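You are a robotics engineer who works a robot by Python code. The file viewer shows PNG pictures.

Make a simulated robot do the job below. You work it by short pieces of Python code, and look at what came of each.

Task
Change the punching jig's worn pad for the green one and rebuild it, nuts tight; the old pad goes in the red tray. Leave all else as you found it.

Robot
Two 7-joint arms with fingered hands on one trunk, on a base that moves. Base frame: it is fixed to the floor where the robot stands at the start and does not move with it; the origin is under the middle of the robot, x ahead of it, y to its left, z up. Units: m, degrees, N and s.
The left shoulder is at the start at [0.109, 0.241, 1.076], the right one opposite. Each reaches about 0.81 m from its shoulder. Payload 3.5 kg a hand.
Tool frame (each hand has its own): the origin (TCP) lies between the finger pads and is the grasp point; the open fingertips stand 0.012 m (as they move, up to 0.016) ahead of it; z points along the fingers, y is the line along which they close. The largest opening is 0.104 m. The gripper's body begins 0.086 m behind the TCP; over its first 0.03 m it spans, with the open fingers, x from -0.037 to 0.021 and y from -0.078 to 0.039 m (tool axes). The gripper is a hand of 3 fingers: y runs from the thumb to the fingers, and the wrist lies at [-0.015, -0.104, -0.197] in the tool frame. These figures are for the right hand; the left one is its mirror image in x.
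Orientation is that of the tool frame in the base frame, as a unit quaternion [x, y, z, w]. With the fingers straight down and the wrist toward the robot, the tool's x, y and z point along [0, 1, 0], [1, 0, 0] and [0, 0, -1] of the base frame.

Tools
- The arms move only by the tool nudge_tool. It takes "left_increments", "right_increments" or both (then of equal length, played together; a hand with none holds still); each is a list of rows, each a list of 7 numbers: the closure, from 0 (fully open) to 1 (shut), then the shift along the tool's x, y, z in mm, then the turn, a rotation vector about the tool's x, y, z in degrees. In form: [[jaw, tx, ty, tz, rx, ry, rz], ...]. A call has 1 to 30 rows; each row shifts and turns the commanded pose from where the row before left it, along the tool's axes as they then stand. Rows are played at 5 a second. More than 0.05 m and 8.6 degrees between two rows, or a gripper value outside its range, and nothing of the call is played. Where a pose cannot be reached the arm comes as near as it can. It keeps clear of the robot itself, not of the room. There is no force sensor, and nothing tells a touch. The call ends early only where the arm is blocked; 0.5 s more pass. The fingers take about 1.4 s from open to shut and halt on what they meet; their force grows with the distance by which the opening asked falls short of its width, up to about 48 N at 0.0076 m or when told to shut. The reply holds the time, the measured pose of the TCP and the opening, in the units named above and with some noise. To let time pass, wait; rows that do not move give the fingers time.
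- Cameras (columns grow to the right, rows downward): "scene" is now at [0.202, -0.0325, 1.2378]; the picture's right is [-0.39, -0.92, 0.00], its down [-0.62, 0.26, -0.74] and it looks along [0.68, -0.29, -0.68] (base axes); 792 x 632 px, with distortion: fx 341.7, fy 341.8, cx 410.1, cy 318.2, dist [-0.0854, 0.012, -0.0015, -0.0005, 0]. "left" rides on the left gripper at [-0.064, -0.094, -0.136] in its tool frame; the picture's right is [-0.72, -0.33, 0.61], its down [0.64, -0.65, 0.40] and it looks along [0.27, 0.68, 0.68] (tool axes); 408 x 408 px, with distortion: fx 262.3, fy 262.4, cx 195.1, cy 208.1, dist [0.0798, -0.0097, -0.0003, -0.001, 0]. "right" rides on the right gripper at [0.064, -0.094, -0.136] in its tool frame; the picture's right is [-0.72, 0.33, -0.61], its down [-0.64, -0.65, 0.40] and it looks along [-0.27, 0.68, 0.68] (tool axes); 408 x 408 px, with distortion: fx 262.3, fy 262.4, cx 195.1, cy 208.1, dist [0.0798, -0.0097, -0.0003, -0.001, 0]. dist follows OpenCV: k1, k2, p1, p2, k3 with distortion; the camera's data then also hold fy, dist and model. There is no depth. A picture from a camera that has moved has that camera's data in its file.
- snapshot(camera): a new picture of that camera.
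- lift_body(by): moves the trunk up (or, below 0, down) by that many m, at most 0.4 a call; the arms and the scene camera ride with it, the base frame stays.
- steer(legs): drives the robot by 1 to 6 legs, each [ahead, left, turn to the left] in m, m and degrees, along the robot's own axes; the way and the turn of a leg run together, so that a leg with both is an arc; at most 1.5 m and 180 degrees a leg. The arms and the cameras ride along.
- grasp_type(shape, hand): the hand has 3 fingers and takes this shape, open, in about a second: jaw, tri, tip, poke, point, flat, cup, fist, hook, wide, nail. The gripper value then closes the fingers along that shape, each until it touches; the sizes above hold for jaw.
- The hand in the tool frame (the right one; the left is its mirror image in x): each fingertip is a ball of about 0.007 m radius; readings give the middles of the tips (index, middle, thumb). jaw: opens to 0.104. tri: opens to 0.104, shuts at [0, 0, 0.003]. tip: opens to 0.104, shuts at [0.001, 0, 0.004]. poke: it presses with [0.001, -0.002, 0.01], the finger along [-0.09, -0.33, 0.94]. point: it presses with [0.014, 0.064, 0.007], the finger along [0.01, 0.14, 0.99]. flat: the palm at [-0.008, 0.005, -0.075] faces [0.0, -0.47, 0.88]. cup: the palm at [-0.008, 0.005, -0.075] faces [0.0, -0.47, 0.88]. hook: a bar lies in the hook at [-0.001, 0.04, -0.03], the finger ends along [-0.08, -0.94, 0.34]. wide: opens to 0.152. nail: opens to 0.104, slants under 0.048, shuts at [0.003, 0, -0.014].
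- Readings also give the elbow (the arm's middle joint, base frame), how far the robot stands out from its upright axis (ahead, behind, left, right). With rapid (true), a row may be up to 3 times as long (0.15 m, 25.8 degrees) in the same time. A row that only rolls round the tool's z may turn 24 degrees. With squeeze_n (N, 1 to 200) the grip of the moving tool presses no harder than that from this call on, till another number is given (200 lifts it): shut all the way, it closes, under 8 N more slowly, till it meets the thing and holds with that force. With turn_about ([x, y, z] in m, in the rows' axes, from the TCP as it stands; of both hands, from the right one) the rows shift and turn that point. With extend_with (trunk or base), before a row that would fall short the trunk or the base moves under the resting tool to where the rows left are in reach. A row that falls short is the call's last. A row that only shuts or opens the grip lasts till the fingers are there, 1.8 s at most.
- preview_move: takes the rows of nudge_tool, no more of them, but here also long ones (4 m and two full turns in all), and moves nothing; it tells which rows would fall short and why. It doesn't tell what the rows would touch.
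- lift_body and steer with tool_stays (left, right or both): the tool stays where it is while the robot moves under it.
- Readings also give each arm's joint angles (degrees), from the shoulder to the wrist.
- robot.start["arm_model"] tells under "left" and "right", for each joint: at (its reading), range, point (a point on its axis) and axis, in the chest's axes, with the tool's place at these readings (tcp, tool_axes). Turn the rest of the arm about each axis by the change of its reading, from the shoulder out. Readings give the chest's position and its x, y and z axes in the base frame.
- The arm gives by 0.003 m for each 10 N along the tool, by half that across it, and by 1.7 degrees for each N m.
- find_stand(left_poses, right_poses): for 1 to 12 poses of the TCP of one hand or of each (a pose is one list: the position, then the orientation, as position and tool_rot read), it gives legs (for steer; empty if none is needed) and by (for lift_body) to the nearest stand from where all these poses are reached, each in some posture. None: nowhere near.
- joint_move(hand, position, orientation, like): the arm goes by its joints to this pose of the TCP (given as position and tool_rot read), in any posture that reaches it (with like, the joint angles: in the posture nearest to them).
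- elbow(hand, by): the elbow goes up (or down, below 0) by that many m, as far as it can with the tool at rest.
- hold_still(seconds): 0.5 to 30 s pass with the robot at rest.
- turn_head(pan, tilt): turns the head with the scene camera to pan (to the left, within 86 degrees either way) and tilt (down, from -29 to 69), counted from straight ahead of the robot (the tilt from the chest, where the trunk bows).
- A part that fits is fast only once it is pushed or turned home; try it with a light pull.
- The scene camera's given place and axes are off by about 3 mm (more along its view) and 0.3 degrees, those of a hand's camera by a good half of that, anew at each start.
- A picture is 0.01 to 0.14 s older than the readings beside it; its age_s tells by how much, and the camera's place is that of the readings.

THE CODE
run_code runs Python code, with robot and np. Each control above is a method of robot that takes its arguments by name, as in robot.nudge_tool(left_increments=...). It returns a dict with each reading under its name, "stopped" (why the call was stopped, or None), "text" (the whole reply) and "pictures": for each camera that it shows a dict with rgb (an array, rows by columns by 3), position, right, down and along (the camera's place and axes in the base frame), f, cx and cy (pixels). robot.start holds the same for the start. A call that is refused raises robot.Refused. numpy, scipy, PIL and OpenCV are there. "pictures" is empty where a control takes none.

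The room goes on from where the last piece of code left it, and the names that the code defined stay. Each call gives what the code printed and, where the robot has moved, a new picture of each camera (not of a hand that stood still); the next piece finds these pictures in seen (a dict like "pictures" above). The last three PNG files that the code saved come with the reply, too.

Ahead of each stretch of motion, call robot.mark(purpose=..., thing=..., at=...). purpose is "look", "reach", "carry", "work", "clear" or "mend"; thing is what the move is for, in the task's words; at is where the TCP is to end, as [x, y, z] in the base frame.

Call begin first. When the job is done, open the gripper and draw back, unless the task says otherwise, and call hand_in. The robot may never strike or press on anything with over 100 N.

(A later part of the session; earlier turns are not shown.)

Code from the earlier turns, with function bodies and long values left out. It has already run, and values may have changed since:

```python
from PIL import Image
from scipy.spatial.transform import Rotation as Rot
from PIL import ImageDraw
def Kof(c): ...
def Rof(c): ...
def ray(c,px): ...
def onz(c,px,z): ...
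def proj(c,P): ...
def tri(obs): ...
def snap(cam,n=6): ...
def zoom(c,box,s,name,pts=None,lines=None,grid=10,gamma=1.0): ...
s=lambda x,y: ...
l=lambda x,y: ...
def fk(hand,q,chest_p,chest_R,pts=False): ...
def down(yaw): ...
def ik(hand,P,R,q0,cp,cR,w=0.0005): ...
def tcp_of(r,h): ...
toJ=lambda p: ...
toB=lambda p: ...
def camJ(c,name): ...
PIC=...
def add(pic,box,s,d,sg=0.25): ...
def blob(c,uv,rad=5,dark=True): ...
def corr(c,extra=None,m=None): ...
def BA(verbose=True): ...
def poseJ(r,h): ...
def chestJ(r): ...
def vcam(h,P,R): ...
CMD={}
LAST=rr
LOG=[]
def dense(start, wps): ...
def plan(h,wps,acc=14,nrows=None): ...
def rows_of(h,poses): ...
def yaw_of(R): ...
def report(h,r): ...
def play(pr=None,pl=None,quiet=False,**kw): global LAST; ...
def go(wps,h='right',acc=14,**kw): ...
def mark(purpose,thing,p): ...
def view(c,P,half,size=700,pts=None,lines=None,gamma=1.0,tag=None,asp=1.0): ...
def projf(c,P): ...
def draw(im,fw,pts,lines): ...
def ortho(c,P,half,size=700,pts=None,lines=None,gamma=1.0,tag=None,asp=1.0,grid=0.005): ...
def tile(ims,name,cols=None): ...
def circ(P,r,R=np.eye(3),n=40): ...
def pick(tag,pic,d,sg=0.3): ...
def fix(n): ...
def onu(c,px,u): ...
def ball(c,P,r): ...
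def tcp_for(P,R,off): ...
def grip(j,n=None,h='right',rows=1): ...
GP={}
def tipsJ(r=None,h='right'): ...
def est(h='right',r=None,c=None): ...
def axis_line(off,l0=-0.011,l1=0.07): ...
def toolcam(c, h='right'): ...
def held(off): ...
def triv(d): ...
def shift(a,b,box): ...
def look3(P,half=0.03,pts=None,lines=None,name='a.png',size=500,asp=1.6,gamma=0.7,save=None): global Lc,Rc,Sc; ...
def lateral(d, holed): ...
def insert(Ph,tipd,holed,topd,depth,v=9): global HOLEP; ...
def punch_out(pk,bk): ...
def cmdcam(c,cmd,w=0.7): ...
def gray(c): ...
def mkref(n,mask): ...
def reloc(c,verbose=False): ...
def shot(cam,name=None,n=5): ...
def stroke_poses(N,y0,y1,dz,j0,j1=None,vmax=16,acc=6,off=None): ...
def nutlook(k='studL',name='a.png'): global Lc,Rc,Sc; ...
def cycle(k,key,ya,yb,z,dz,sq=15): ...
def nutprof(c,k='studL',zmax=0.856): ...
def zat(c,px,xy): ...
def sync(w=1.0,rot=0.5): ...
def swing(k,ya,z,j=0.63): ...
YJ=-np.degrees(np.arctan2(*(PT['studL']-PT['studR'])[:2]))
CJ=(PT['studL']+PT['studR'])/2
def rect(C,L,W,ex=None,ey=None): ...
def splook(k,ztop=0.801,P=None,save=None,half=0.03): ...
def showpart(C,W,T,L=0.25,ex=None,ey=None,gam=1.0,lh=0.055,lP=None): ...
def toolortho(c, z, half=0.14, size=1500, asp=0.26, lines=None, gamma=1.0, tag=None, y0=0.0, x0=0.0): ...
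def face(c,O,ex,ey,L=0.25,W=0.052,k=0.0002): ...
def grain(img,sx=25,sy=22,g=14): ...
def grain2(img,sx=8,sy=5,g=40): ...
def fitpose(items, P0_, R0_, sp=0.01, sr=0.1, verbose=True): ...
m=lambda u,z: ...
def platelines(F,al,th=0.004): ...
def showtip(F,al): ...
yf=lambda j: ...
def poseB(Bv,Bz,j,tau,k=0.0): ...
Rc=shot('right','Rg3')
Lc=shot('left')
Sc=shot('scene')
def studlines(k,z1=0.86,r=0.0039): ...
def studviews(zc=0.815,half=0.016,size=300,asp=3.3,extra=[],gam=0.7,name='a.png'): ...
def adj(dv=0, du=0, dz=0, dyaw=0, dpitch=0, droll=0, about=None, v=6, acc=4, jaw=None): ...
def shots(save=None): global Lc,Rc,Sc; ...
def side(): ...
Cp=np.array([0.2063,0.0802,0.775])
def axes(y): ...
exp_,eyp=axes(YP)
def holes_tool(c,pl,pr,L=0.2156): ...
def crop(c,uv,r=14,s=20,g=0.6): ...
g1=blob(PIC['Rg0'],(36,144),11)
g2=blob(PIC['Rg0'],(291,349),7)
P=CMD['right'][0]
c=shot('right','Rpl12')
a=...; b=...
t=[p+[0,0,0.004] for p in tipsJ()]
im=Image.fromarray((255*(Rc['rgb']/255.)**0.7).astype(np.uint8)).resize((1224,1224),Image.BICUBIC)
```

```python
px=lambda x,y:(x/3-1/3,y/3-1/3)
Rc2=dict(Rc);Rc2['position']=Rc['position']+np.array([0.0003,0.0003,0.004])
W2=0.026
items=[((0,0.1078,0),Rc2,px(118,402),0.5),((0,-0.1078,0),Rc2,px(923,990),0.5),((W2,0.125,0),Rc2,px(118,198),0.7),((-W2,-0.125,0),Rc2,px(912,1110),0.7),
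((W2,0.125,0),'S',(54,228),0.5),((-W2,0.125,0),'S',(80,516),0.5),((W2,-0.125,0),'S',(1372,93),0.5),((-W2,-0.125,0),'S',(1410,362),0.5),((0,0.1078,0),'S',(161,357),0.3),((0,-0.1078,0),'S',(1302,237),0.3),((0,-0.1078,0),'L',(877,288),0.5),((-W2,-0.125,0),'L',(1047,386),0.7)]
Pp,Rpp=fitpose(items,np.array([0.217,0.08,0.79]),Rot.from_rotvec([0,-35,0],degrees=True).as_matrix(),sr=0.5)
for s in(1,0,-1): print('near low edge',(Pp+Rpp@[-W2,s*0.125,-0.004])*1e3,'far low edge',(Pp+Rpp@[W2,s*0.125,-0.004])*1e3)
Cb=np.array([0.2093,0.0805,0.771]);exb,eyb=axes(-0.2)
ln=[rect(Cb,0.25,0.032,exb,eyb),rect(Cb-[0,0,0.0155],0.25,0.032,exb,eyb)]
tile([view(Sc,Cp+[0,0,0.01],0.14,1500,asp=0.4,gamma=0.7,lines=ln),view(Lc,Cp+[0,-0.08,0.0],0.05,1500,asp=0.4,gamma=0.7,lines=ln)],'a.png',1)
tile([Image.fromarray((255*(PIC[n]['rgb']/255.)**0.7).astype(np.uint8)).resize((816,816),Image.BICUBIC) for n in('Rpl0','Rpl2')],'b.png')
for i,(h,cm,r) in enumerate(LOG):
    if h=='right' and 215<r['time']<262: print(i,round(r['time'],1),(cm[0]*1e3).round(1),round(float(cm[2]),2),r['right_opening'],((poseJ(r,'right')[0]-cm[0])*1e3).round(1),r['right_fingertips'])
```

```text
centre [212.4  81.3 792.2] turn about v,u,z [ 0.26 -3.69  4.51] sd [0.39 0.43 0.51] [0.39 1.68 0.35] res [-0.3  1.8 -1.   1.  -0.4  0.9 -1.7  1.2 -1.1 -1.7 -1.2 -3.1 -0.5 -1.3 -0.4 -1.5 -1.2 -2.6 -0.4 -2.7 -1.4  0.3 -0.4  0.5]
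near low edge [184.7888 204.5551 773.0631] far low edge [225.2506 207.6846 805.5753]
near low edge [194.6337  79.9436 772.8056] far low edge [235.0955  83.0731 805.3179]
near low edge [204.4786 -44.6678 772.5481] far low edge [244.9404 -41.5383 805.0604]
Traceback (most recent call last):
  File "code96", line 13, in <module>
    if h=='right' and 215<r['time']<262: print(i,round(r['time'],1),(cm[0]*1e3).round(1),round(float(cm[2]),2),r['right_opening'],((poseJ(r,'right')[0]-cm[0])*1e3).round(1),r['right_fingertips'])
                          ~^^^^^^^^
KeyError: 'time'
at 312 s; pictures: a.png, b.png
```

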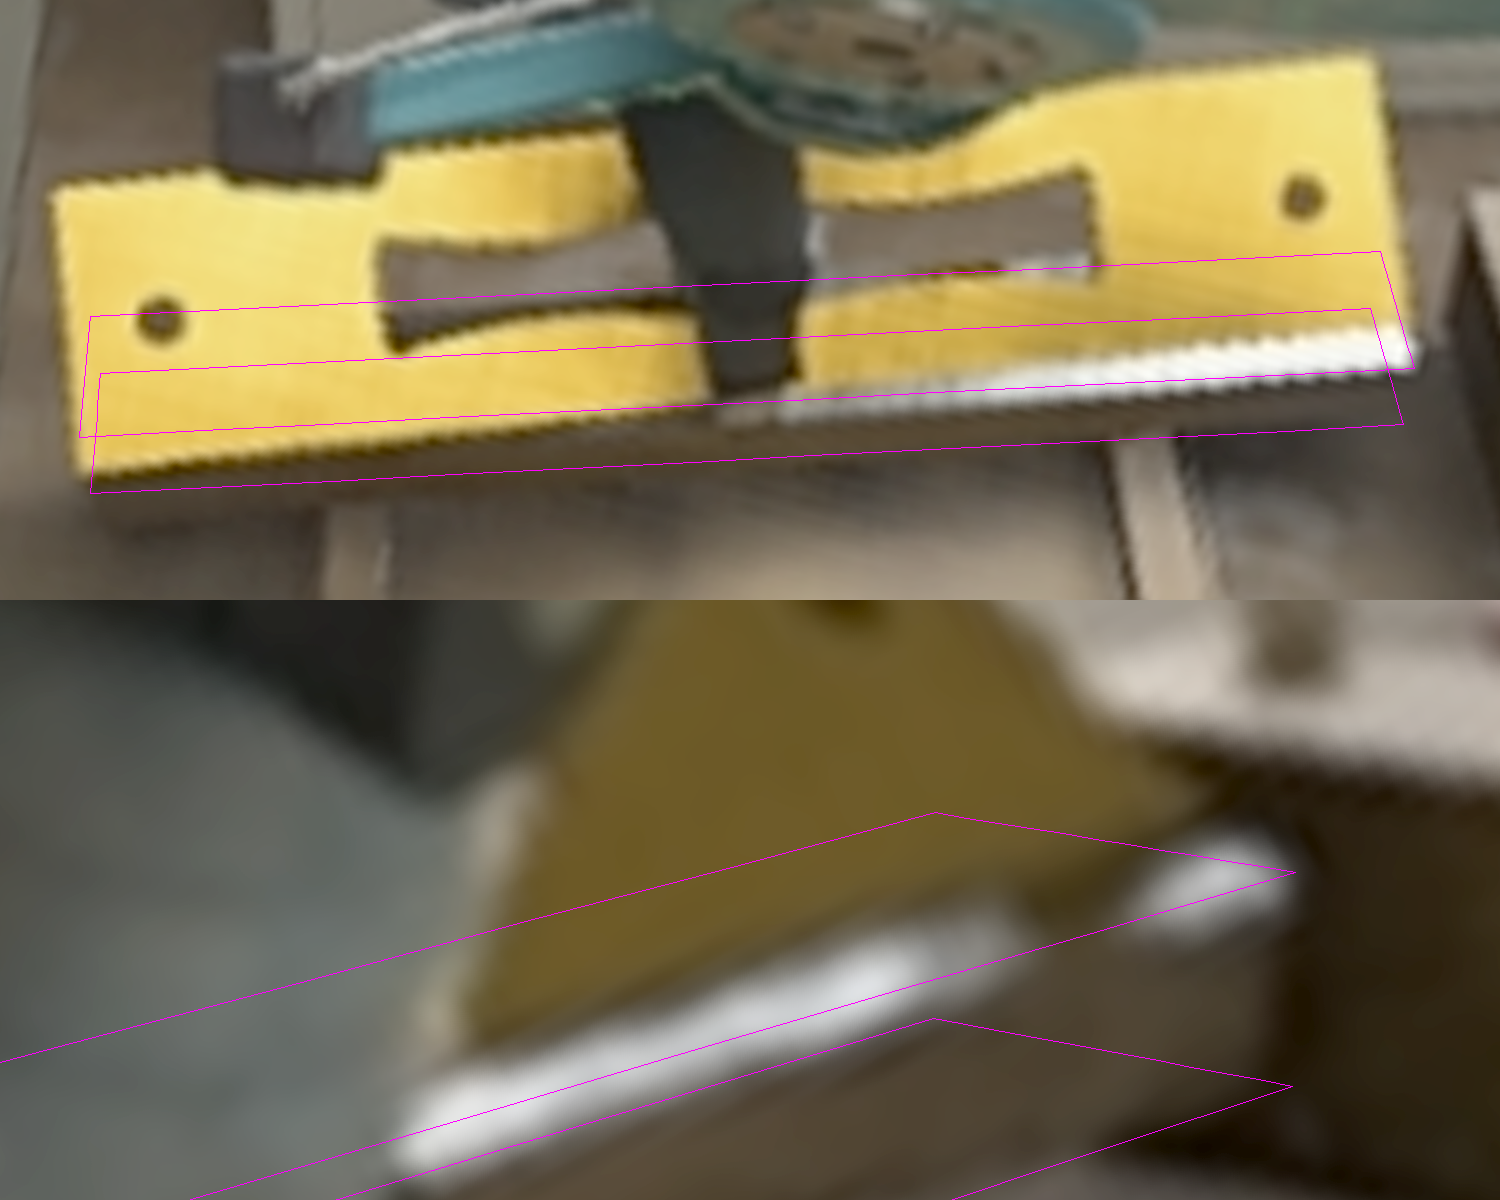

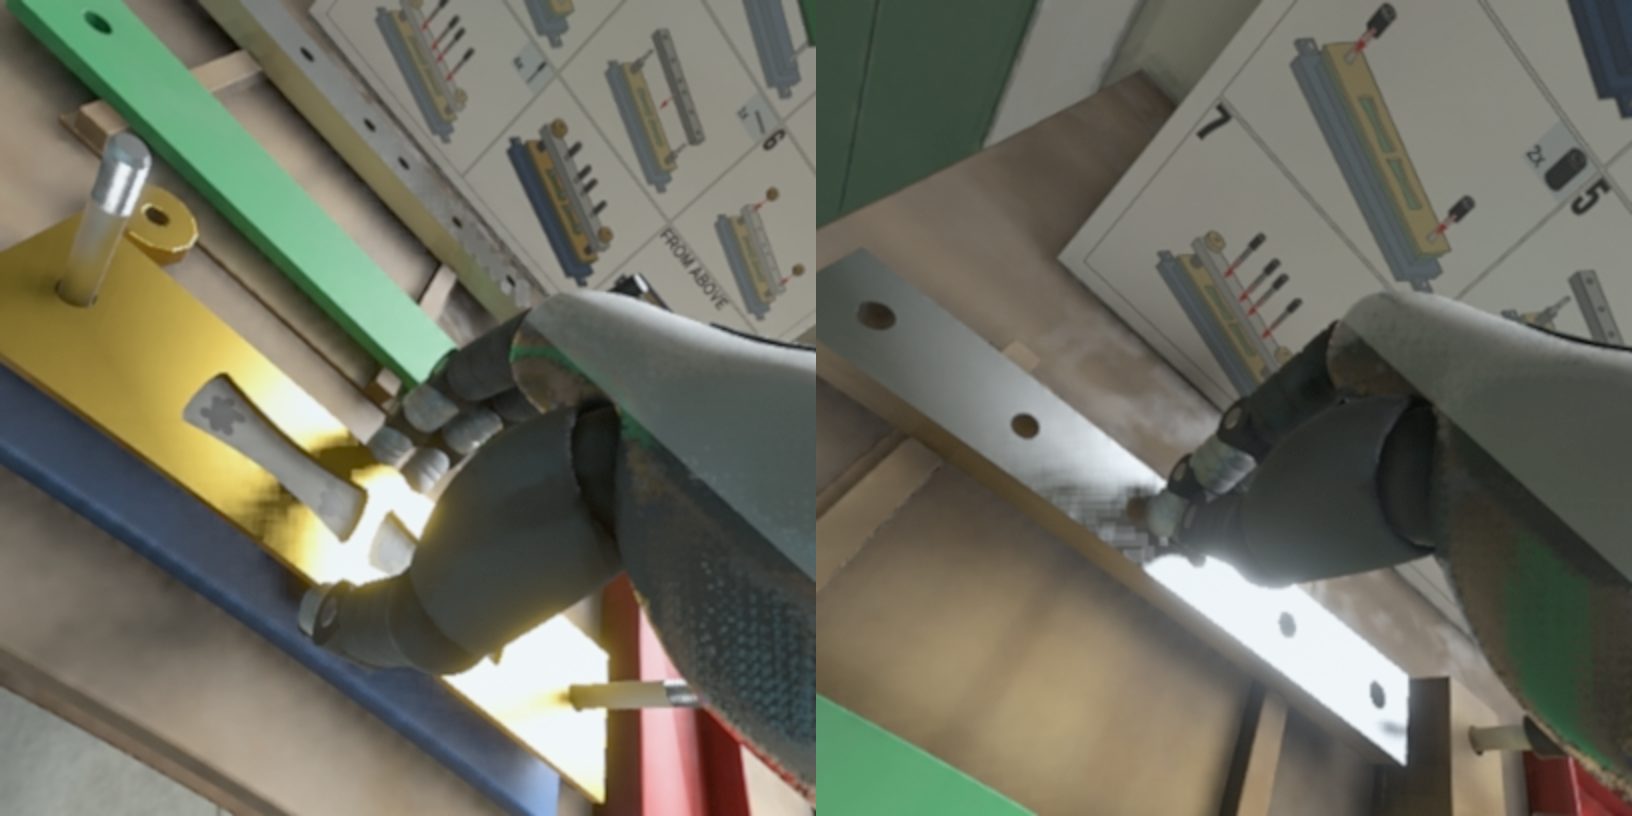

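```python
print(LOG[-1][2].keys())
tk=[k for k in LOG[-1][2] if 'time' in k or k=='t'][0]
for i,(h,cm,r) in enumerate(LOG):
    if h=='right' and 195<r[tk]<292: print(i,round(r[tk],1),(cm[0]*1e3).round(1),round(float(cm[2]),2),r['right_opening'],((poseJ(r,'right')[0]-cm[0])*1e3).round(1),(np.array(r['right_fingertips'])*1e3).round(1).tolist())
print(LOG[-1][2]['text'])
print(holes_tool(PIC['Rpl0'],(78/2-.25,294/2-.25),(580/2-.25,696/2-.25)),PIC['Rpl0']['cmd'])
```

```text
dict_keys(['stopped', 'text', 't', 'left_position', 'left_tool_rot', 'left_opening', 'left_shape', 'left_fingertips', 'left_joint angles', 'left_elbow', 'right_position', 'right_tool_rot', 'right_opening', 'right_shape', 'right_fingertips', 'right_joint angles', 'right_elbow', "right joints allow a turn about the tool's z of", 'trunk travel left (down, up)', 'robot x, y, heading', 'stands out', 'chest position', 'chest axes', 'head pan, tilt'])
54 198.1 [ -4.5  -0.  835.7] 0.58 0.0432 [-1.5 -0.  -0.1] [[5.8, 28.6, 4.0], [-11.1, 28.7, 3.5], [-0.2, -29.2, 3.0]]
55 199.0 [ -4.7  -0.  813.7] 0.6 0.0423 [ 2.3  1.  -0.3] [[5.7, 27.7, 3.8], [-10.6, 28.6, 4.4], [-0.2, -29.2, 3.0]]
56 200.1 [ -4.7  -0.  813.7] 1.0 0.0274 [2.3 0.9 0.1] [[6.3, 20.2, 4.3], [-11.1, 19.4, 3.9], [0.3, -21.2, 2.8]]
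57 202.1 [ -4.7  -0.  853.7] 1.0 0.0229 [ 0.8 -1.  -0.2] [[7.6, 19.0, 3.4], [-11.1, 19.4, 3.9], [0.3, -21.2, 2.8]]
58 205.8 [210.   82.3 767.7] 1.0 0.0228 [-0.6 -0.6 -0.3] [[6.8, 18.6, 3.0], [-11.1, 19.4, 3.9], [0.3, -21.2, 2.8]]
59 206.9 [210.   82.3 767.7] 0.6 0.0425 [-0.6 -0.5 -0.4] [[7.0, 28.1, 3.7], [-11.8, 28.2, 4.6], [-0.3, -29.5, 2.6]]
60 210.3 [ -3.6 108.2 818. ] 0.72 0.0298 [-1.1 -0.5  1. ] [[5.6, 21.1, 3.6], [-10.8, 21.6, 3.8], [-0.2, -22.8, 2.6]]
61 211.3 [ -3.3 108.6 795.5] 0.74 0.0275 [-0.5 -0.8  0.6] [[5.7, 20.0, 4.0], [-11.9, 19.6, 3.8], [-0.4, -19.6, 2.4]]
62 212.7 [ -3.3 108.6 795.5] 1.0 0.0118 [-0.9 -0.8  0.6] [[7.9, 10.8, 2.9], [-11.7, 11.7, 3.6], [-0.3, -13.6, 2.1]]
63 214.6 [ -3.3 108.6 855.5] 1.0 0.0106 [ 0.9 -0.5 -0.5] [[5.5, 10.7, 3.9], [-11.7, 11.7, 3.6], [1.4, -12.4, 2.8]]
64 217.1 [-20.5 184.8 758. ] 1.0 0.0106 [ 0.2 -0.2 -0.2] [[5.5, 10.7, 3.9], [-11.7, 11.7, 3.6], [1.4, -12.4, 2.8]]
65 218.5 [-20.5 184.8 758. ] 0.74 0.0262 [ 0.1 -0.3  0.1] [[5.9, 20.8, 3.9], [-10.5, 21.1, 3.8], [-0.7, -20.9, 2.6]]
66 222.5 [  -6.4 -107.2  817.5] 0.72 0.0295 [ 0.5  1.8 -0.2] [[6.7, 21.9, 4.5], [-10.8, 22.6, 4.3], [0.5, -23.1, 3.5]]
67 223.6 [  -6.7 -107.5  795.5] 0.74 0.0273 [-0.1 -1.   0.2] [[6.3, 21.0, 4.7], [-11.0, 21.1, 4.7], [-0.6, -20.5, 3.2]]
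68 225.0 [  -6.7 -107.5  795.5] 1.0 0.0114 [ 0.1 -0.8  0.5] [[4.8, 11.5, 3.7], [-11.1, 11.2, 3.8], [-0.2, -14.7, 3.6]]
69 229.3 [ 134.5 -133.2  758. ] 1.0 0.0114 [ 0.6 -0.5  0.5] [[6.6, 10.2, 3.0], [-12.2, 10.4, 3.6], [-0.7, -12.7, 2.1]]
70 231.0 [ 134.5 -133.2  757. ] 0.74 0.0283 [ 0.5 -1.3  0.2] [[6.2, 19.6, 4.1], [-11.2, 19.5, 4.3], [0.2, -20.4, 3.2]]
71 234.5 [ -4.5  -0.  794.9] 0.42 0.0578 [ 1.  -0.6 -0.6] [[6.4, 37.4, 3.5], [-10.5, 36.8, 4.8], [0.4, -39.0, 2.2]]
72 235.7 [ -5.4   0.3 779.5] 0.39 0.061 [-0.2 -1.8 -1.3] [[5.2, 39.7, 4.3], [-10.7, 38.8, 4.0], [-0.7, -39.0, 3.2]]
73 237.1 [ -5.4   0.3 779.5] 1.0 0.0444 [-0.1 -1.9 -0.9] [[6.3, 31.6, 4.6], [-11.1, 31.4, 5.0], [-0.7, -30.0, 2.9]]
74 238.2 [ -5.4   0.3 791.5] 1.0 0.044 [ 0.  -0.2  1.4] [[6.1, 30.1, 3.1], [-11.1, 31.4, 5.0], [0.2, -31.3, 3.3]]
75 239.9 [ -5.8  -0.3 819.5] 1.0 0.0438 [1.5 0.6 0.2] [[6.1, 30.1, 3.1], [-11.1, 31.4, 5.0], [0.2, -31.3, 3.3]]
76 244.3 [208.5  82.  774.8] 1.0 0.0002 [ 1.4 -1.5  5.9] [[6.1, -0.4, 3.3], [-10.9, 4.0, 2.7], [-2.5, 1.7, 0.6]]
77 247.2 [ 35.8  23.8 810.2] 0.78 0.0197 [0.5 0.5 0.2] [[6.4, 18.1, 3.8], [-11.1, 17.6, 4.1], [-0.3, -19.4, 2.4]]
78 248.3 [ 35.8  22.5 788. ] 0.85 0.0151 [-0.5  0.2  0.2] [[5.8, 15.2, 4.4], [-10.7, 15.4, 4.5], [0.7, -16.4, 2.9]]
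79 249.4 [ 35.8  22.5 788. ] 1.0 0.0 [-0.5  0.  -0.1] [[6.1, 6.1, 4.0], [-11.2, 7.3, 4.7], [1.0, -8.1, 3.2]]
80 251.3 [ 36.3  22.5 823. ] 1.0 0.0 [ 1.  -0.4  0.5] [[5.9, 4.1, 4.1], [-10.7, 2.8, 1.7], [-1.8, -3.8, 1.6]]
81 252.9 [ 34.2  22.8 787.2] 0.86 0.0154 [1.  0.5 0.4] [[5.8, 15.5, 3.9], [-10.9, 15.0, 4.2], [0.2, -16.4, 2.6]]
82 254.4 [ 34.2  22.8 787.2] 1.0 0.0001 [ 0.6  0.2 -0.5] [[5.8, 7.2, 3.4], [-12.1, 7.5, 4.0], [0.0, -4.9, 2.9]]
83 255.6 [ 34.7  22.8 795.2] 1.0 0.0001 [ 1.5 -1.8 -0.4] [[5.8, 7.2, 3.4], [-12.1, 7.5, 4.0], [0.0, -4.9, 2.9]]
84 260.4 [201.   81.8 829. ] 1.0 0.0001 [ 0.2 -0.2  0.4] [[5.8, 7.2, 3.4], [-10.9, 7.1, 4.6], [0.0, -5.3, 2.2]]
85 262.7 [211.   80.4 815.3] 1.0 0.0001 [ 0.  -1.7  1.4] [[5.8, 7.2, 3.4], [-10.9, 7.1, 4.6], [0.0, -5.3, 2.2]]
86 264.7 [209.8  82.3 807.7] 0.58 0.0478 [ 0.4 -0.9  0.1] [[6.2, 34.2, 3.6], [-10.7, 32.8, 3.1], [-0.1, -28.8, 2.7]]
87 265.9 [201.4  82.3 788.7] 0.42 0.0581 [ 0.6 -1.2  0.3] [[5.5, 36.5, 4.0], [-10.5, 36.4, 2.8], [-0.1, -37.0, 2.6]]
88 268.9 [ -4.5  -0.  789.5] 0.47 0.0556 [-0.1 -1.   0.8] [[6.4, 34.9, 3.7], [-11.6, 35.0, 4.0], [-0.2, -34.6, 3.8]]
89 269.9 [ -4.5   0.6 773.5] 0.47 0.0556 [-0.4 -1.2  0.8] [[6.4, 34.9, 3.7], [-11.6, 35.0, 4.0], [-0.2, -34.6, 3.8]]
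90 271.5 [ -4.5   0.6 773.5] 1.0 0.0355 [-0.4 -1.1  0.7] [[5.2, 26.6, 4.0], [-10.7, 26.2, 3.4], [-0.2, -26.6, 3.3]]
91 273.4 [ -4.5   0.6 818.5] 1.0 0.0348 [-1.3 -1.5 -1. ] [[5.9, 24.3, 4.6], [-10.7, 26.2, 3.4], [-0.2, -26.6, 3.3]]
92 275.1 [ -4.5   0.6 853.5] 1.0 0.0348 [-0.8 -0.9  0.5] [[5.9, 24.3, 4.6], [-10.7, 26.2, 3.4], [-0.2, -26.6, 3.3]]
93 280.7 [ 111.7 -212.   781.2] 1.0 0.0343 [-0.7 -0.7  0. ] [[5.9, 24.3, 4.6], [-10.7, 26.2, 3.4], [1.1, -26.8, 3.2]]
94 282.0 [ 112.7 -211.7  762.2] 1.0 0.0342 [ 0.  -2.5  3.4] [[5.9, 24.3, 4.6], [-11.0, 25.0, 3.6], [1.1, -26.8, 3.2]]
95 283.3 [ 112.7 -211.7  762.2] 0.55 0.0443 [-0.1 -2.3  3.4] [[5.9, 31.1, 4.0], [-10.1, 27.8, 2.8], [0.1, -29.1, 2.9]]
96 285.2 [ 112.7 -212.7  776.2] 0.47 0.0528 [ 0.2 -2.1  0.9] [[6.1, 34.1, 3.8], [-11.5, 33.3, 4.2], [-0.2, -35.4, 3.3]]
97 289.9 [109.7  76.7 777.5] 0.47 0.0538 [0.7 1.  0.7] [[6.1, 34.1, 3.8], [-11.5, 33.3, 4.2], [-0.2, -35.4, 3.3]]
98 291.8 [109.9  76.3 761. ] 0.49 0.0527 [-0.1 -0.5 -0.2] [[5.5, 33.4, 4.1], [-11.5, 33.4, 4.2], [-0.2, -35.4, 3.3]]
t: 312.0
left_position: [0.7393, 0.0215, 0.815]
left_tool_rot: [0.967, 0.041, 0.145, 0.204]
left_opening: 0.0077
left_shape: jaw
left_fingertips: [[-0.0058, 0.0106, 0.0046], [0.0105, 0.0115, 0.0034], [0.0002, -0.0122, 0.0027]]
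left_joint angles: [62.9, 58.7, -67.0, 119.8, 76.3, -25.9, -28.9]
left_elbow: [0.5695, 0.4465, 0.9677]
right_position: [0.8652, -0.1815, 0.7775]
right_tool_rot: [0.774, 0.634, -0.001, -0.002]
right_opening: 0.0254
right_shape: jaw
right_fingertips: [[0.0048, 0.0173, 0.002], [-0.0105, 0.0189, 0.002], [0.0, -0.0158, 0.0007]]
right_joint angles: [105.7, 15.0, -113.2, 76.3, 57.9, -54.5, 79.0]
right_elbow: [0.564, -0.3483, 1.0745]
right joints allow a turn about the tool's z of: [70.0, -30.0]
trunk travel left (down, up): [-0.175, 0.579]
robot x, y, heading: [0.2266, 0.0181, -11.6]
stands out: [0.725, 0.24, 0.555, 0.368]
chest position: [0.312, 0.0021, 1.0831]
chest axes: [[0.9494, -0.1942, -0.2466], [0.2004, 0.9797, -0.0001], [0.2417, -0.0493, 0.9691]]
head pan, tilt: [-23.0, 42.6]
(array([-1.6,  0.8,  0.6]), np.float64(0.07)) [array([-0.0054,  0.0003,  0.7795]), array([[ 0.0128,  0.9999, -0.    ],
       [ 0.9999, -0.0128, -0.    ],
       [ 0.    ,  0.    , -1.    ]]), 1.0]
at 312 s; pictures: none, as the robot has not moved
```

```python
ims=[]
for n in('Rbar0','Rbar1','Rbar2','Rbar3','R18','R19','R20','Rpl3'):
    c=PIC[n];print(n,(c['cmd'][0]*1e3).round(1),c['cmd'][2])
    im=Image.fromarray((255*(c['rgb']/255.)**0.7).astype(np.uint8));ImageDraw.Draw(im).text((4,4),n,fill='yellow');ims.append(im)
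tile(ims,'a.png',4)
```

```text
Rbar0 [ -4.7  -0.  813.7] 1.0
Rbar1 [ -4.7  -0.  853.7] 1.0
Rbar2 [210.   82.3 767.7] 1.0
Rbar3 [210.   82.3 767.7] 0.6
R18 [ 35.8  23.8 810.2] 0.78
R19 [ 36.3  22.5 823. ] 1.0
R20 [201.   81.8 829. ] 1.0
Rpl3 [201.4  82.3 788.7] 0.41999999999999993
at 312 s; pictures: a.png
```

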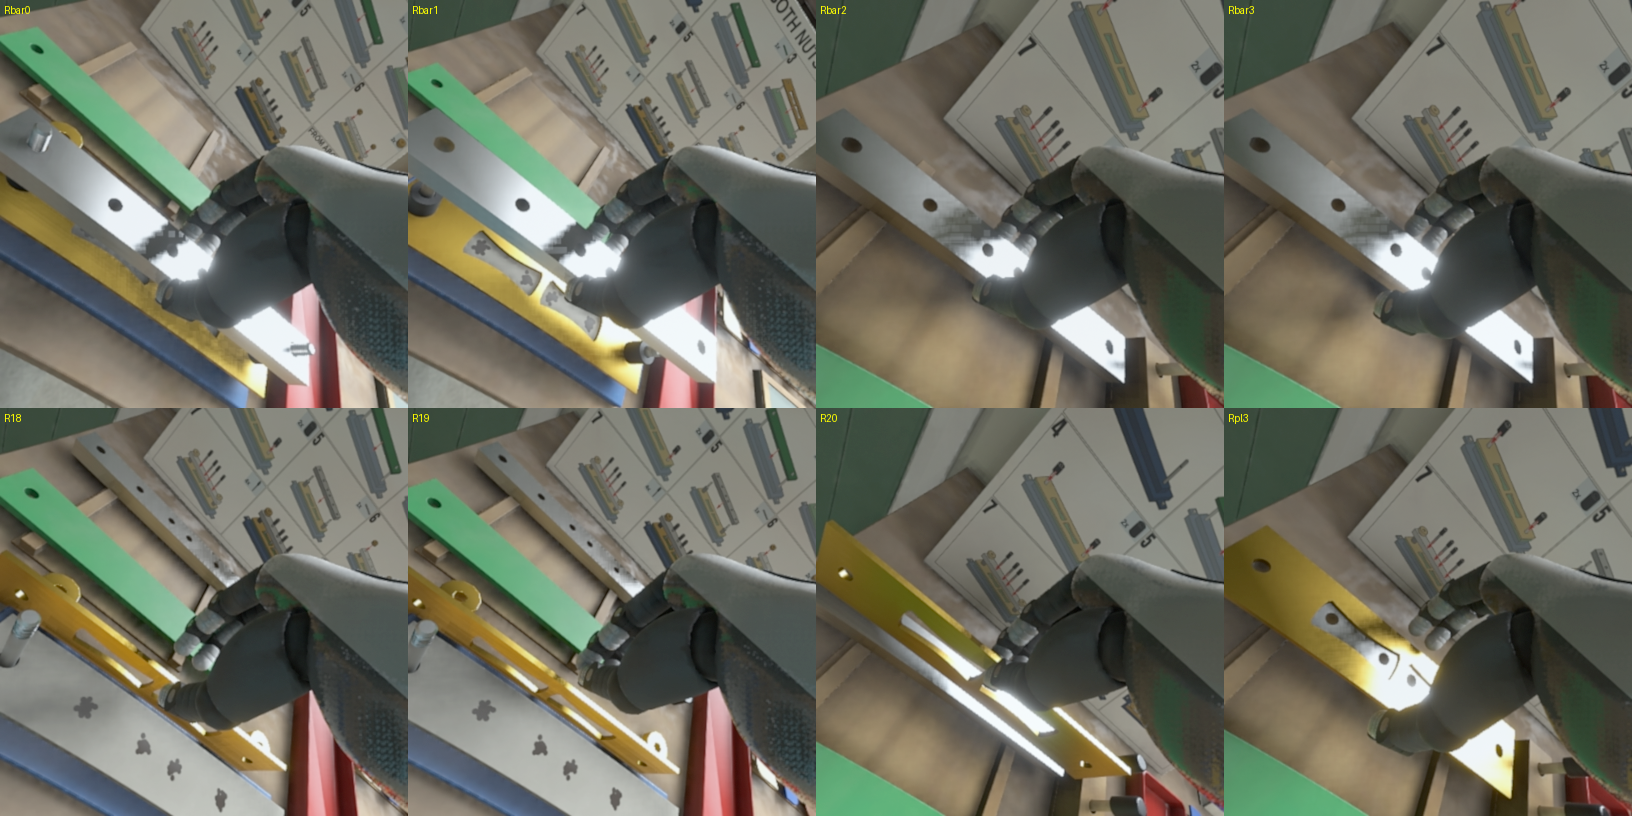

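```python
def boxlines(P,R,L=0.25,W=0.052,T=0.004):
    return [rect(P,L,W,R[:,1],R[:,0]),rect(P-T*R[:,2],L,W,R[:,1],R[:,0])]
Rc2=shot('right',None,12);Rc2['position']=Rc2['position']+np.array([0.0003,0.0003,0.004])
t=[p+[0.0003,0.0003,0.004] for p in tipsJ()]
Sc=shot('scene',None,12)
ims=[]
for c in(Rc2,Sc):
    ims.append(view(c,[0.205,0.08,0.783],0.035,750,gamma=0.55,asp=0.9))
    ims.append(view(c,[0.205,0.08,0.783],0.035,750,gamma=0.55,asp=0.9,lines=boxlines(Pp,Rpp)+[ball(c,p,0.007) for p in t]))
tile(ims,'a.png',2)
```

```text
at 312 s; pictures: a.png
```

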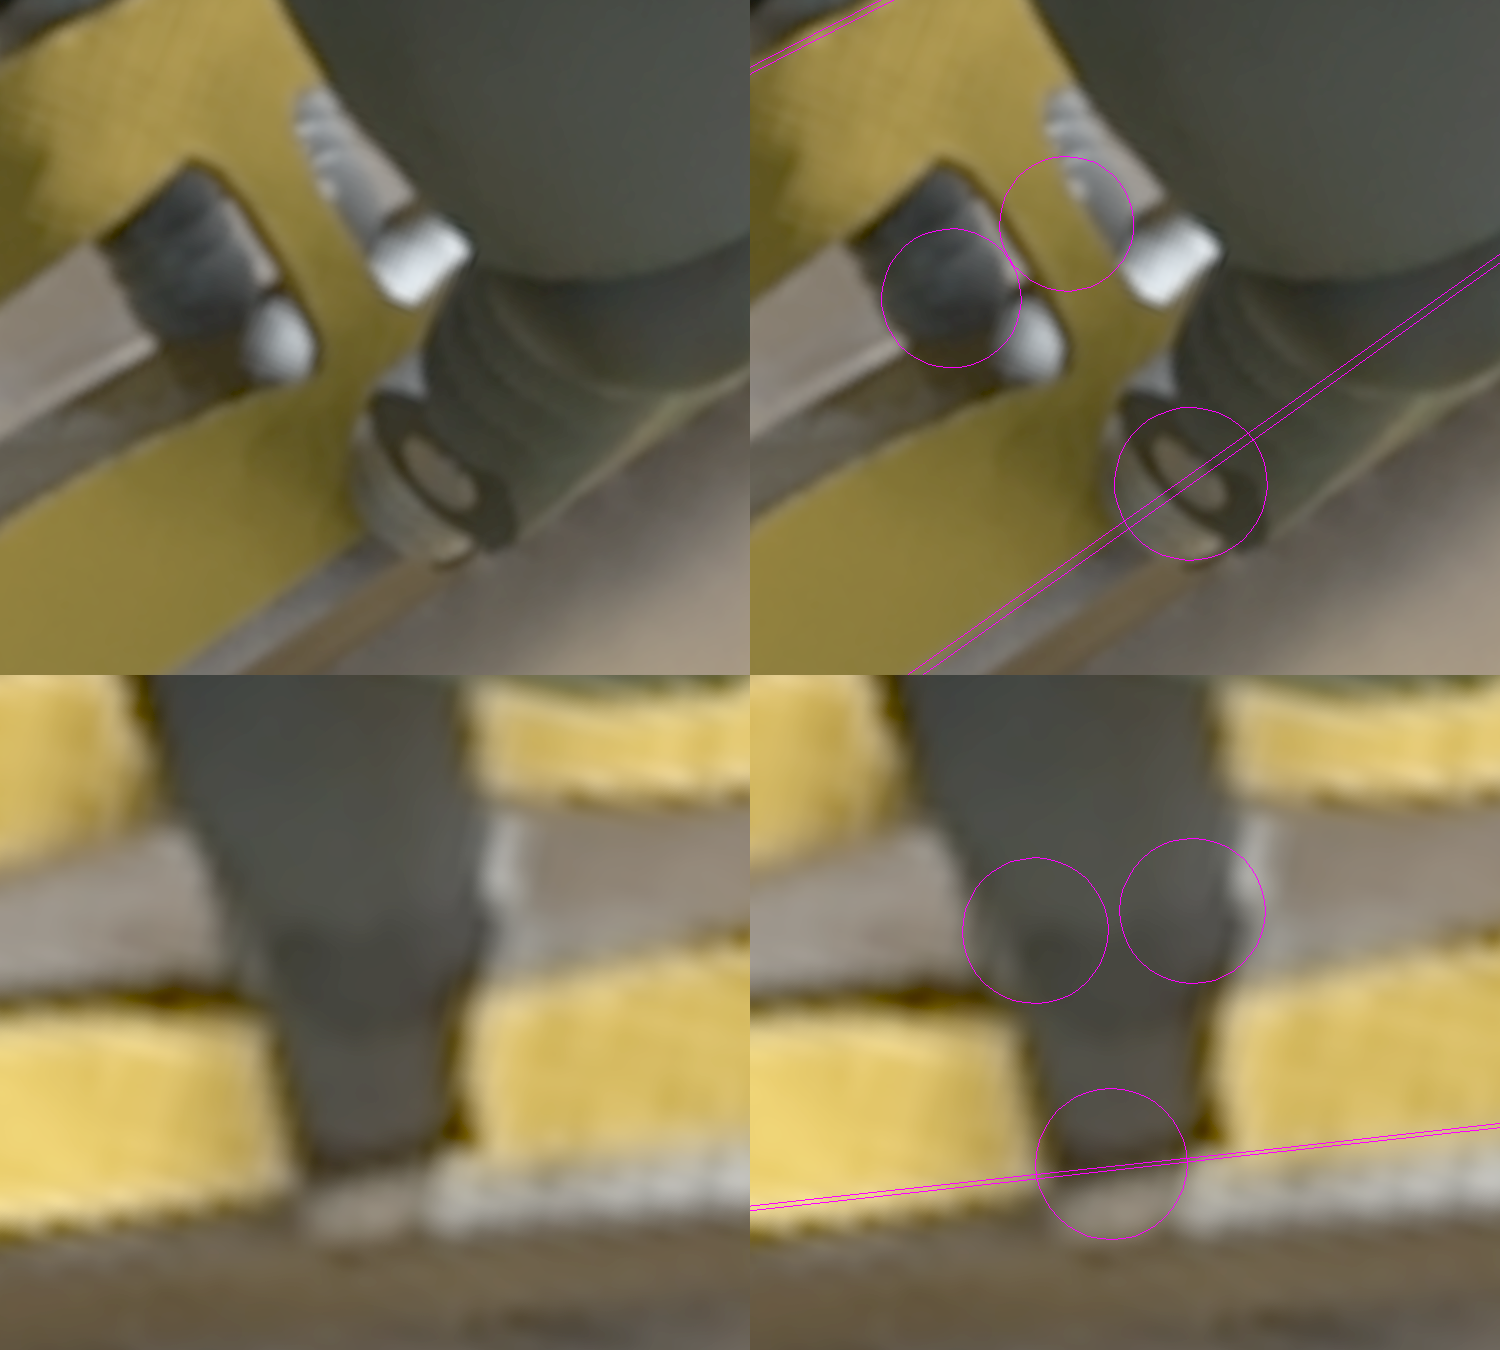

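```python
P,R,_=CMD['right']
Pn=np.array([0.2045,0.0825,0.7768])
mark('mend','yellow plate',Pn)
js=[0.76,0.72,0.68,0.64,0.60,0.56,0.52,0.48,0.45,0.42,0.42]
pp=[(np.r_[P[:2]+(Pn-P)[:2]*min(1,(i+1)/8),P[2]+(Pn-P)[2]*min(1,(i+1)/2)],R,j) for i,j in enumerate(js)]
play(pp)
shots('Rpl14')
Cp=np.array([0.2045,0.081,0.775])
showpart(Cp,0.052,0.004,ex=exp_,ey=eyp,lP=Cp+[0,-0.06,0],lh=0.06)
```

```text
right t 314.7 cmd [204.5  82.5 776.8] yaw 0.1 err [ 0.7 -1.   0.6] [-0.02  0.16  0.14] open 0.0595 q [106.8, 15.1, -114.5, 77.5, 58.2, -54.2, 80.2] stopped None
read [ 0.7 -1.   0.6] fk [-0.8 -0.2  0.4] cam [-0.4 -0.5  1. ] [-0.05  0.12  0.15]
[[0.006, 0.0368, 0.0038], [-0.0111, 0.0375, 0.0038], [0.0006, -0.0382, 0.0028]]
at 315 s; pictures: scene, right, a.png, b.png
```

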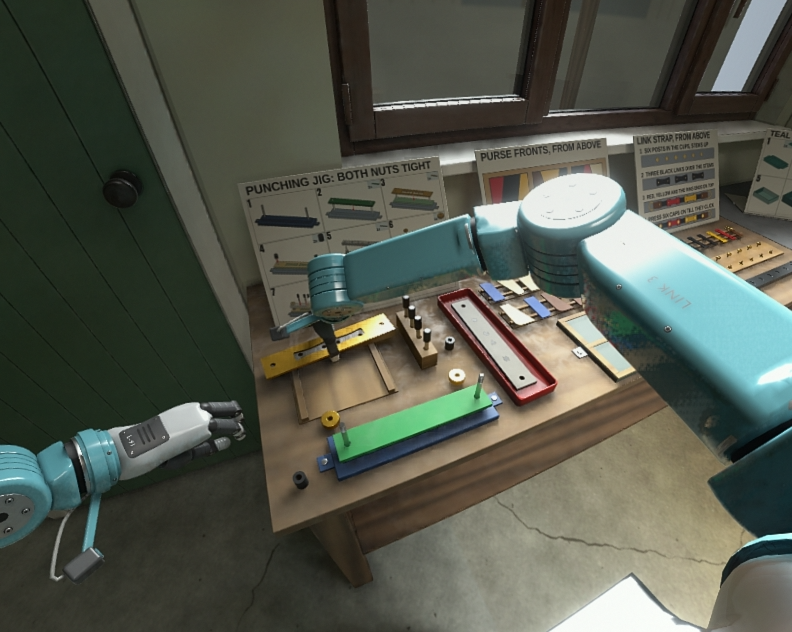

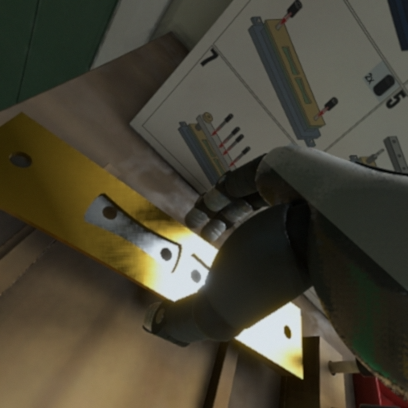

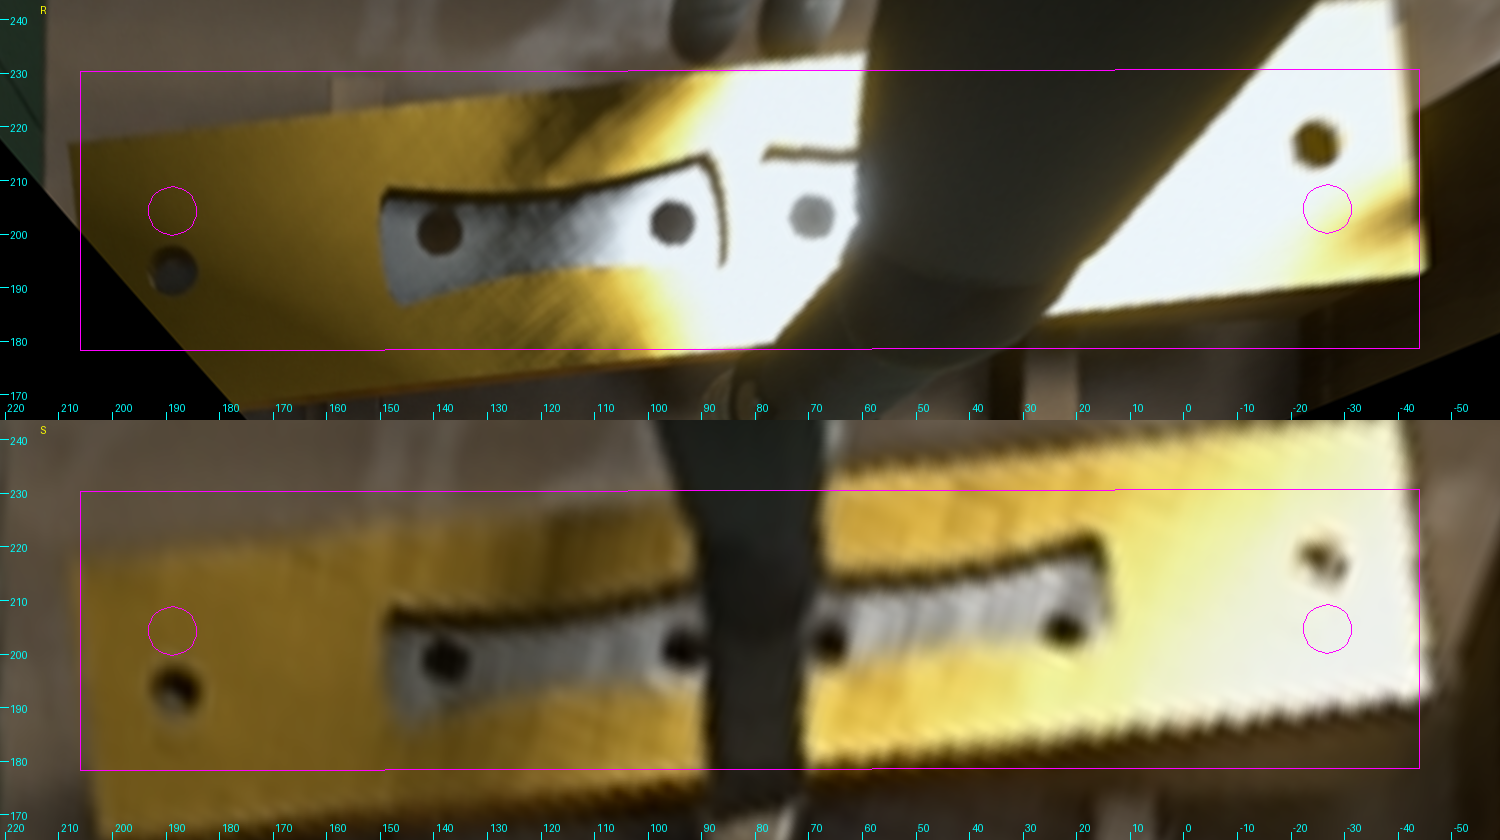

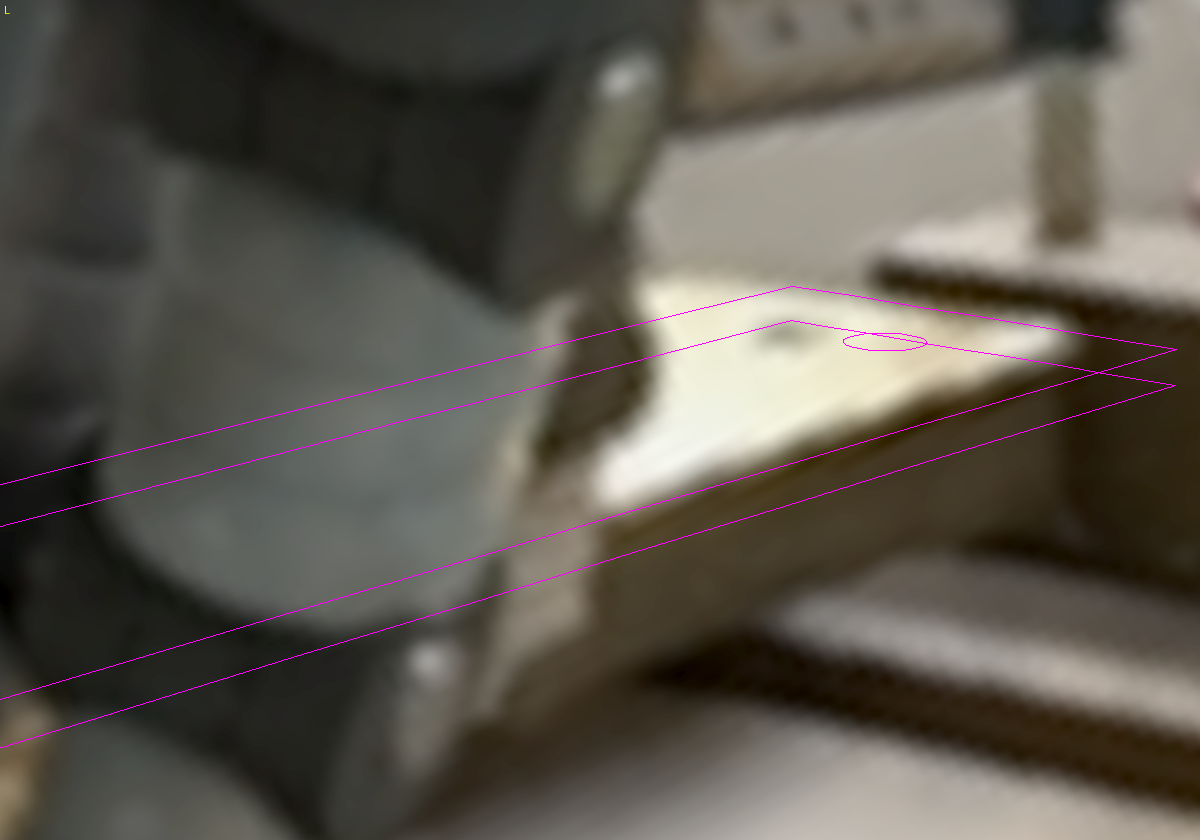

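```python
ims=[]
for n in('R20',):
    c=PIC[n];im=Image.fromarray((255*(c['rgb']/255.)**0.6).astype(np.uint8)).resize((1632,1632),Image.BICUBIC).crop((0,400,1400,1550));im.save('a.png')
for n in('Rbar0','Rbar1','Rbar2','Rbar3'):
    print(n,blob(PIC[n],(114.5,204.5),9).round(2),blob(PIC[n],(172,250),7).round(2))
```

```text
Rbar0 [114.77 204.53] [170.7  247.78]
Rbar1 [114.03 204.43] [170.71 247.65]
Rbar2 [113.77 204.74] [171.14 249.08]
Rbar3 [113.9  204.71] [171.35 249.27]
at 315 s; pictures: a.png
```

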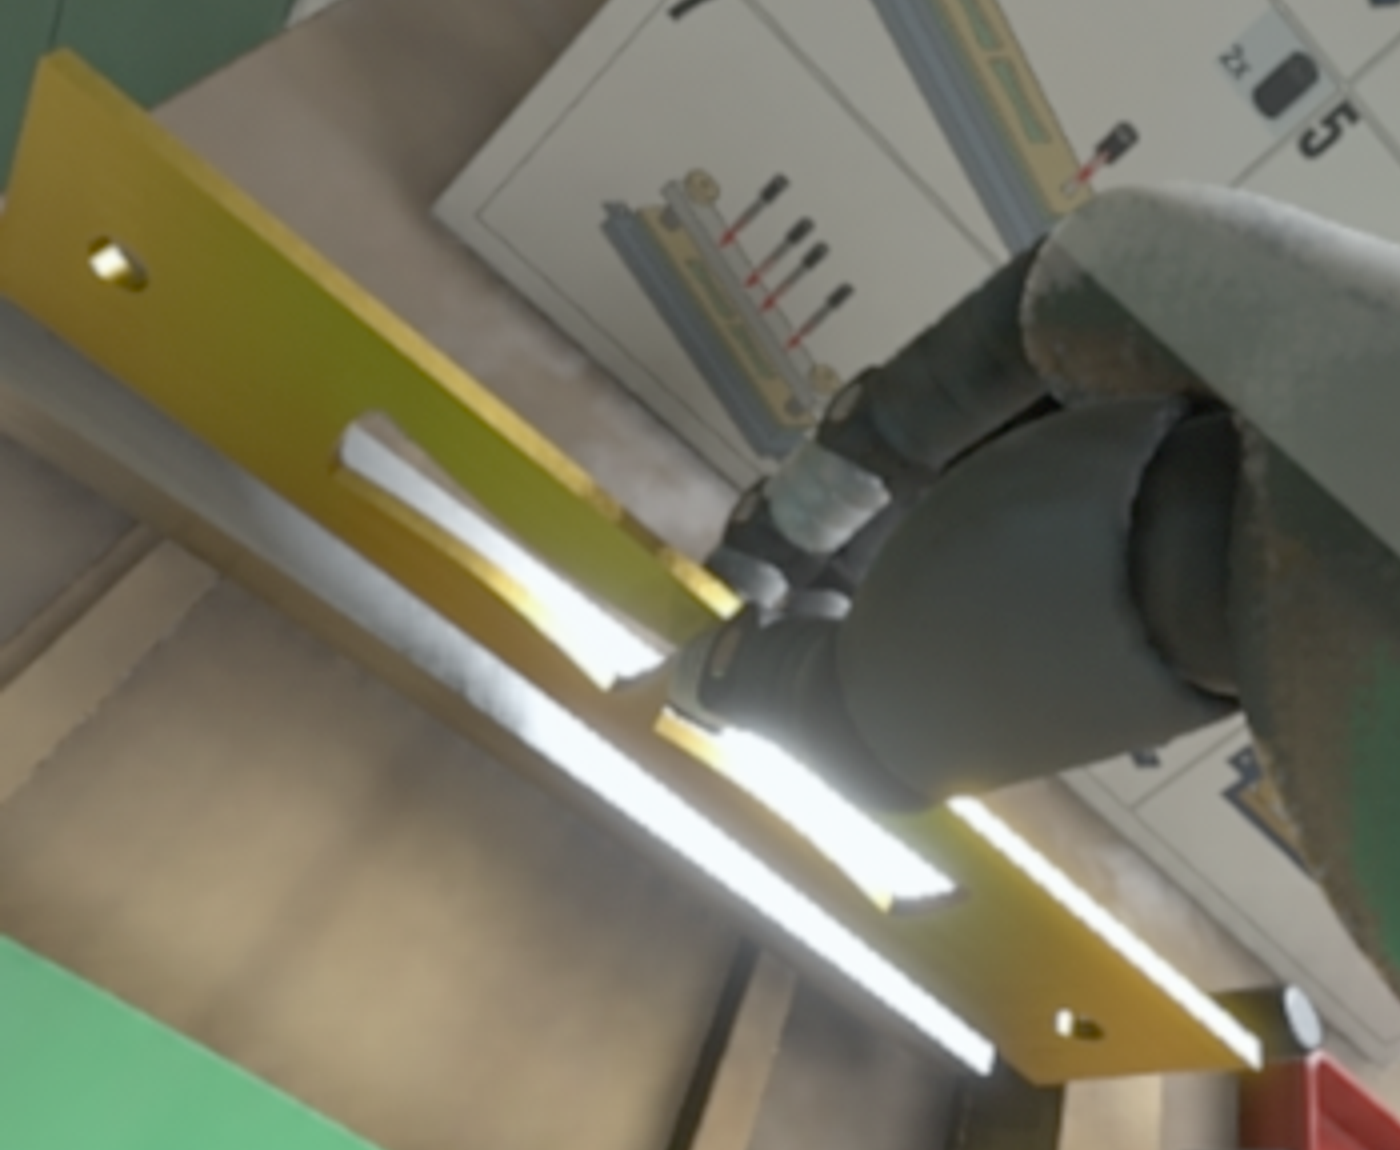

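```python
tc=toolcam(PIC['R20']);q=lambda x,y:(x/4-.375,(y+400)/4-.375)
R0_=np.array([[0,0,-1.],[1,0,0],[0,-1,0]]).T
print(np.linalg.det(R0_))
it=[((W2,0.125,0),tc,q(40,57),0.5),((0,0.1078,0),tc,q(118,264),0.3),((0,-0.1078,0),tc,q(1079,1026),0.3),((W2,-0.125,0),tc,q(1260,1066),0.5),((-W2,-0.125,0),tc,q(1036,1084),0.5)]
P_,R_=fitpose(it,np.array([0,0,0.021]),R0_,sp=0.05,sr=0.5)
print('top edge middle in tool',(P_+R_@[W2,0,0])*1e3)
for T in(0.003,0.004,0.005):
    print(T,(projf(tc,P_+R_@[W2,0.125,-T])[0]+.375)*4-[0,400],(projf(tc,P_+R_@[W2,-0.125,-T])[0]+.375)*4-[0,400])
print((projf(tc,P_+R_@[W2,0.125,0])[0]+.375)*4-[0,400],(projf(tc,P_+R_@[W2,-0.125,0])[0]+.375)*4-[0,400])
```

```text
1.0
centre [-0.  -1.9 20.4] turn about v,u,z [ 3.81 -1.64  2.  ] sd [0.55 0.4  0.6 ] [0.46 0.53 0.36] res [-0.4 -0.4  0.3  0.3  0.   0.  -0.6 -0.1  0.5  0.2]
top edge middle in tool [ 0.6869 -0.1667 -5.524 ]
0.003 [58.7654 48.6027] [1258.1112 1048.2047]
0.004 [65.1168 46.1475] [1257.8753 1042.4279]
0.005 [71.3959 43.7177] [1257.6425 1036.6995]
[39.2642 56.1243] [1258.8377 1065.8319]
at 315 s; pictures: none, as the robot has not moved
```

```python
c=PIC['Rpl14'];a=blob(c,(20,159),11);b=blob(c,(287,332),7);print(a,b,holes_tool(c,a,b))
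tile([crop(c,a),crop(c,b)],'c.png',2)
```

```text
[ 22.9216 158.2867] [287.1439 331.6555] (array([-0.8,  1.7,  2.8]), np.float64(5.81))
at 315 s; pictures: c.png
```

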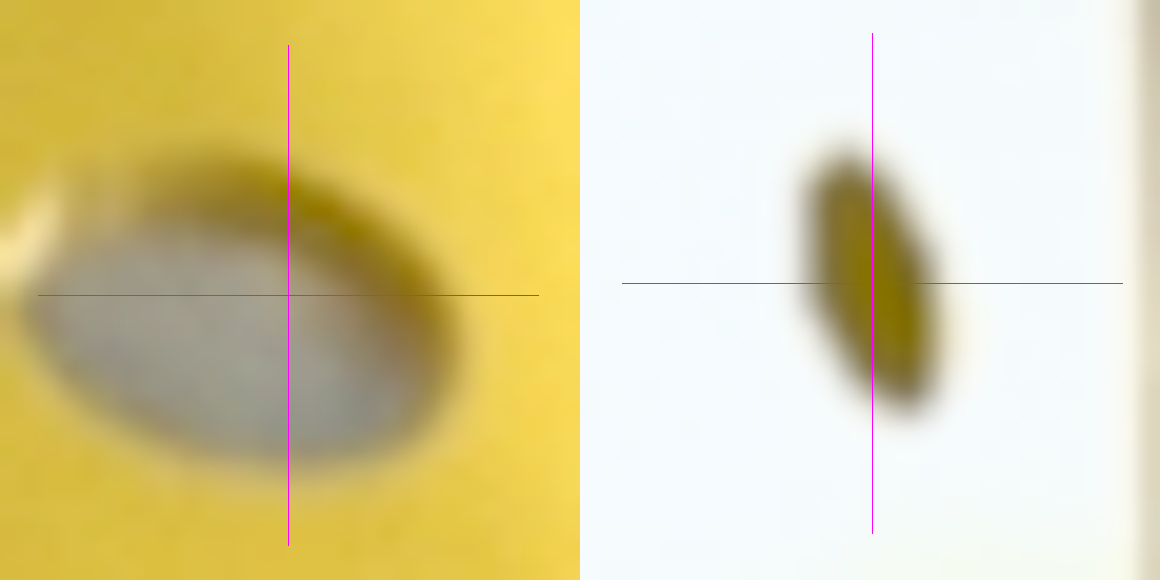

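```python
hc,hy=holes_tool(c,a+[-2.45,1.0],b);print(hc,hy)
P,R,_=CMD['right'];Cpl=P+R@(hc*1e-3);ypl=0.1+hy;print(Cpl,ypl)
Rpl=down(ypl)@Rot.from_rotvec([-1.6,0,0],degrees=True).as_matrix()
offP=np.array([-0.0012,-0.0002,0.0012])
Gp=tcp_for(Cpl,Rpl,offP)
print('tip z',[(Gp+Rpl@np.array(t))[2] for t in([0,0.031,0.004],[0,-0.031,0.003])])
mark('mend','yellow plate',Gp)
go([dict(p=Gp,R=Rpl,jaw=0.42,v=4)],acc=3)
shots('Rpl15')
c=PIC['Rpl15'];a=blob(c,(37,149),11);b=blob(c,(289,349),7);print(a,b,holes_tool(c,a,b))
tile([crop(c,a),crop(c,b)],'c.png',2)
```

```text
[-0.6  0.9  2.6] 6.15
[0.2054 0.0819 0.7742] 6.25
tip z [np.float64(0.7722722468060623), np.float64(0.7715407153202415)]
right t 316.8 cmd [205.4  83.1 775.4] yaw 6.3 err [-1.3 -0.5 -0.4] [-0.2   0.19 -0.  ] open 0.0595 q [106.5, 16.9, -114.8, 79.1, 55.9, -50.0, 76.7] stopped None
read [-1.3 -0.5 -0.4] fk [-0.9 -0.3 -0. ] cam [-0.2  0.2  0.2] [-0.01  0.21 -0.09]
[[0.006, 0.0368, 0.0038], [-0.0111, 0.0375, 0.0038], [0.0006, -0.0382, 0.0028]]
[ 39.5731 145.2869] [290.0845 348.1477] (array([-1.4,  1. ,  0.1]), np.float64(-0.24))
at 317 s; pictures: scene, right, c.png
```

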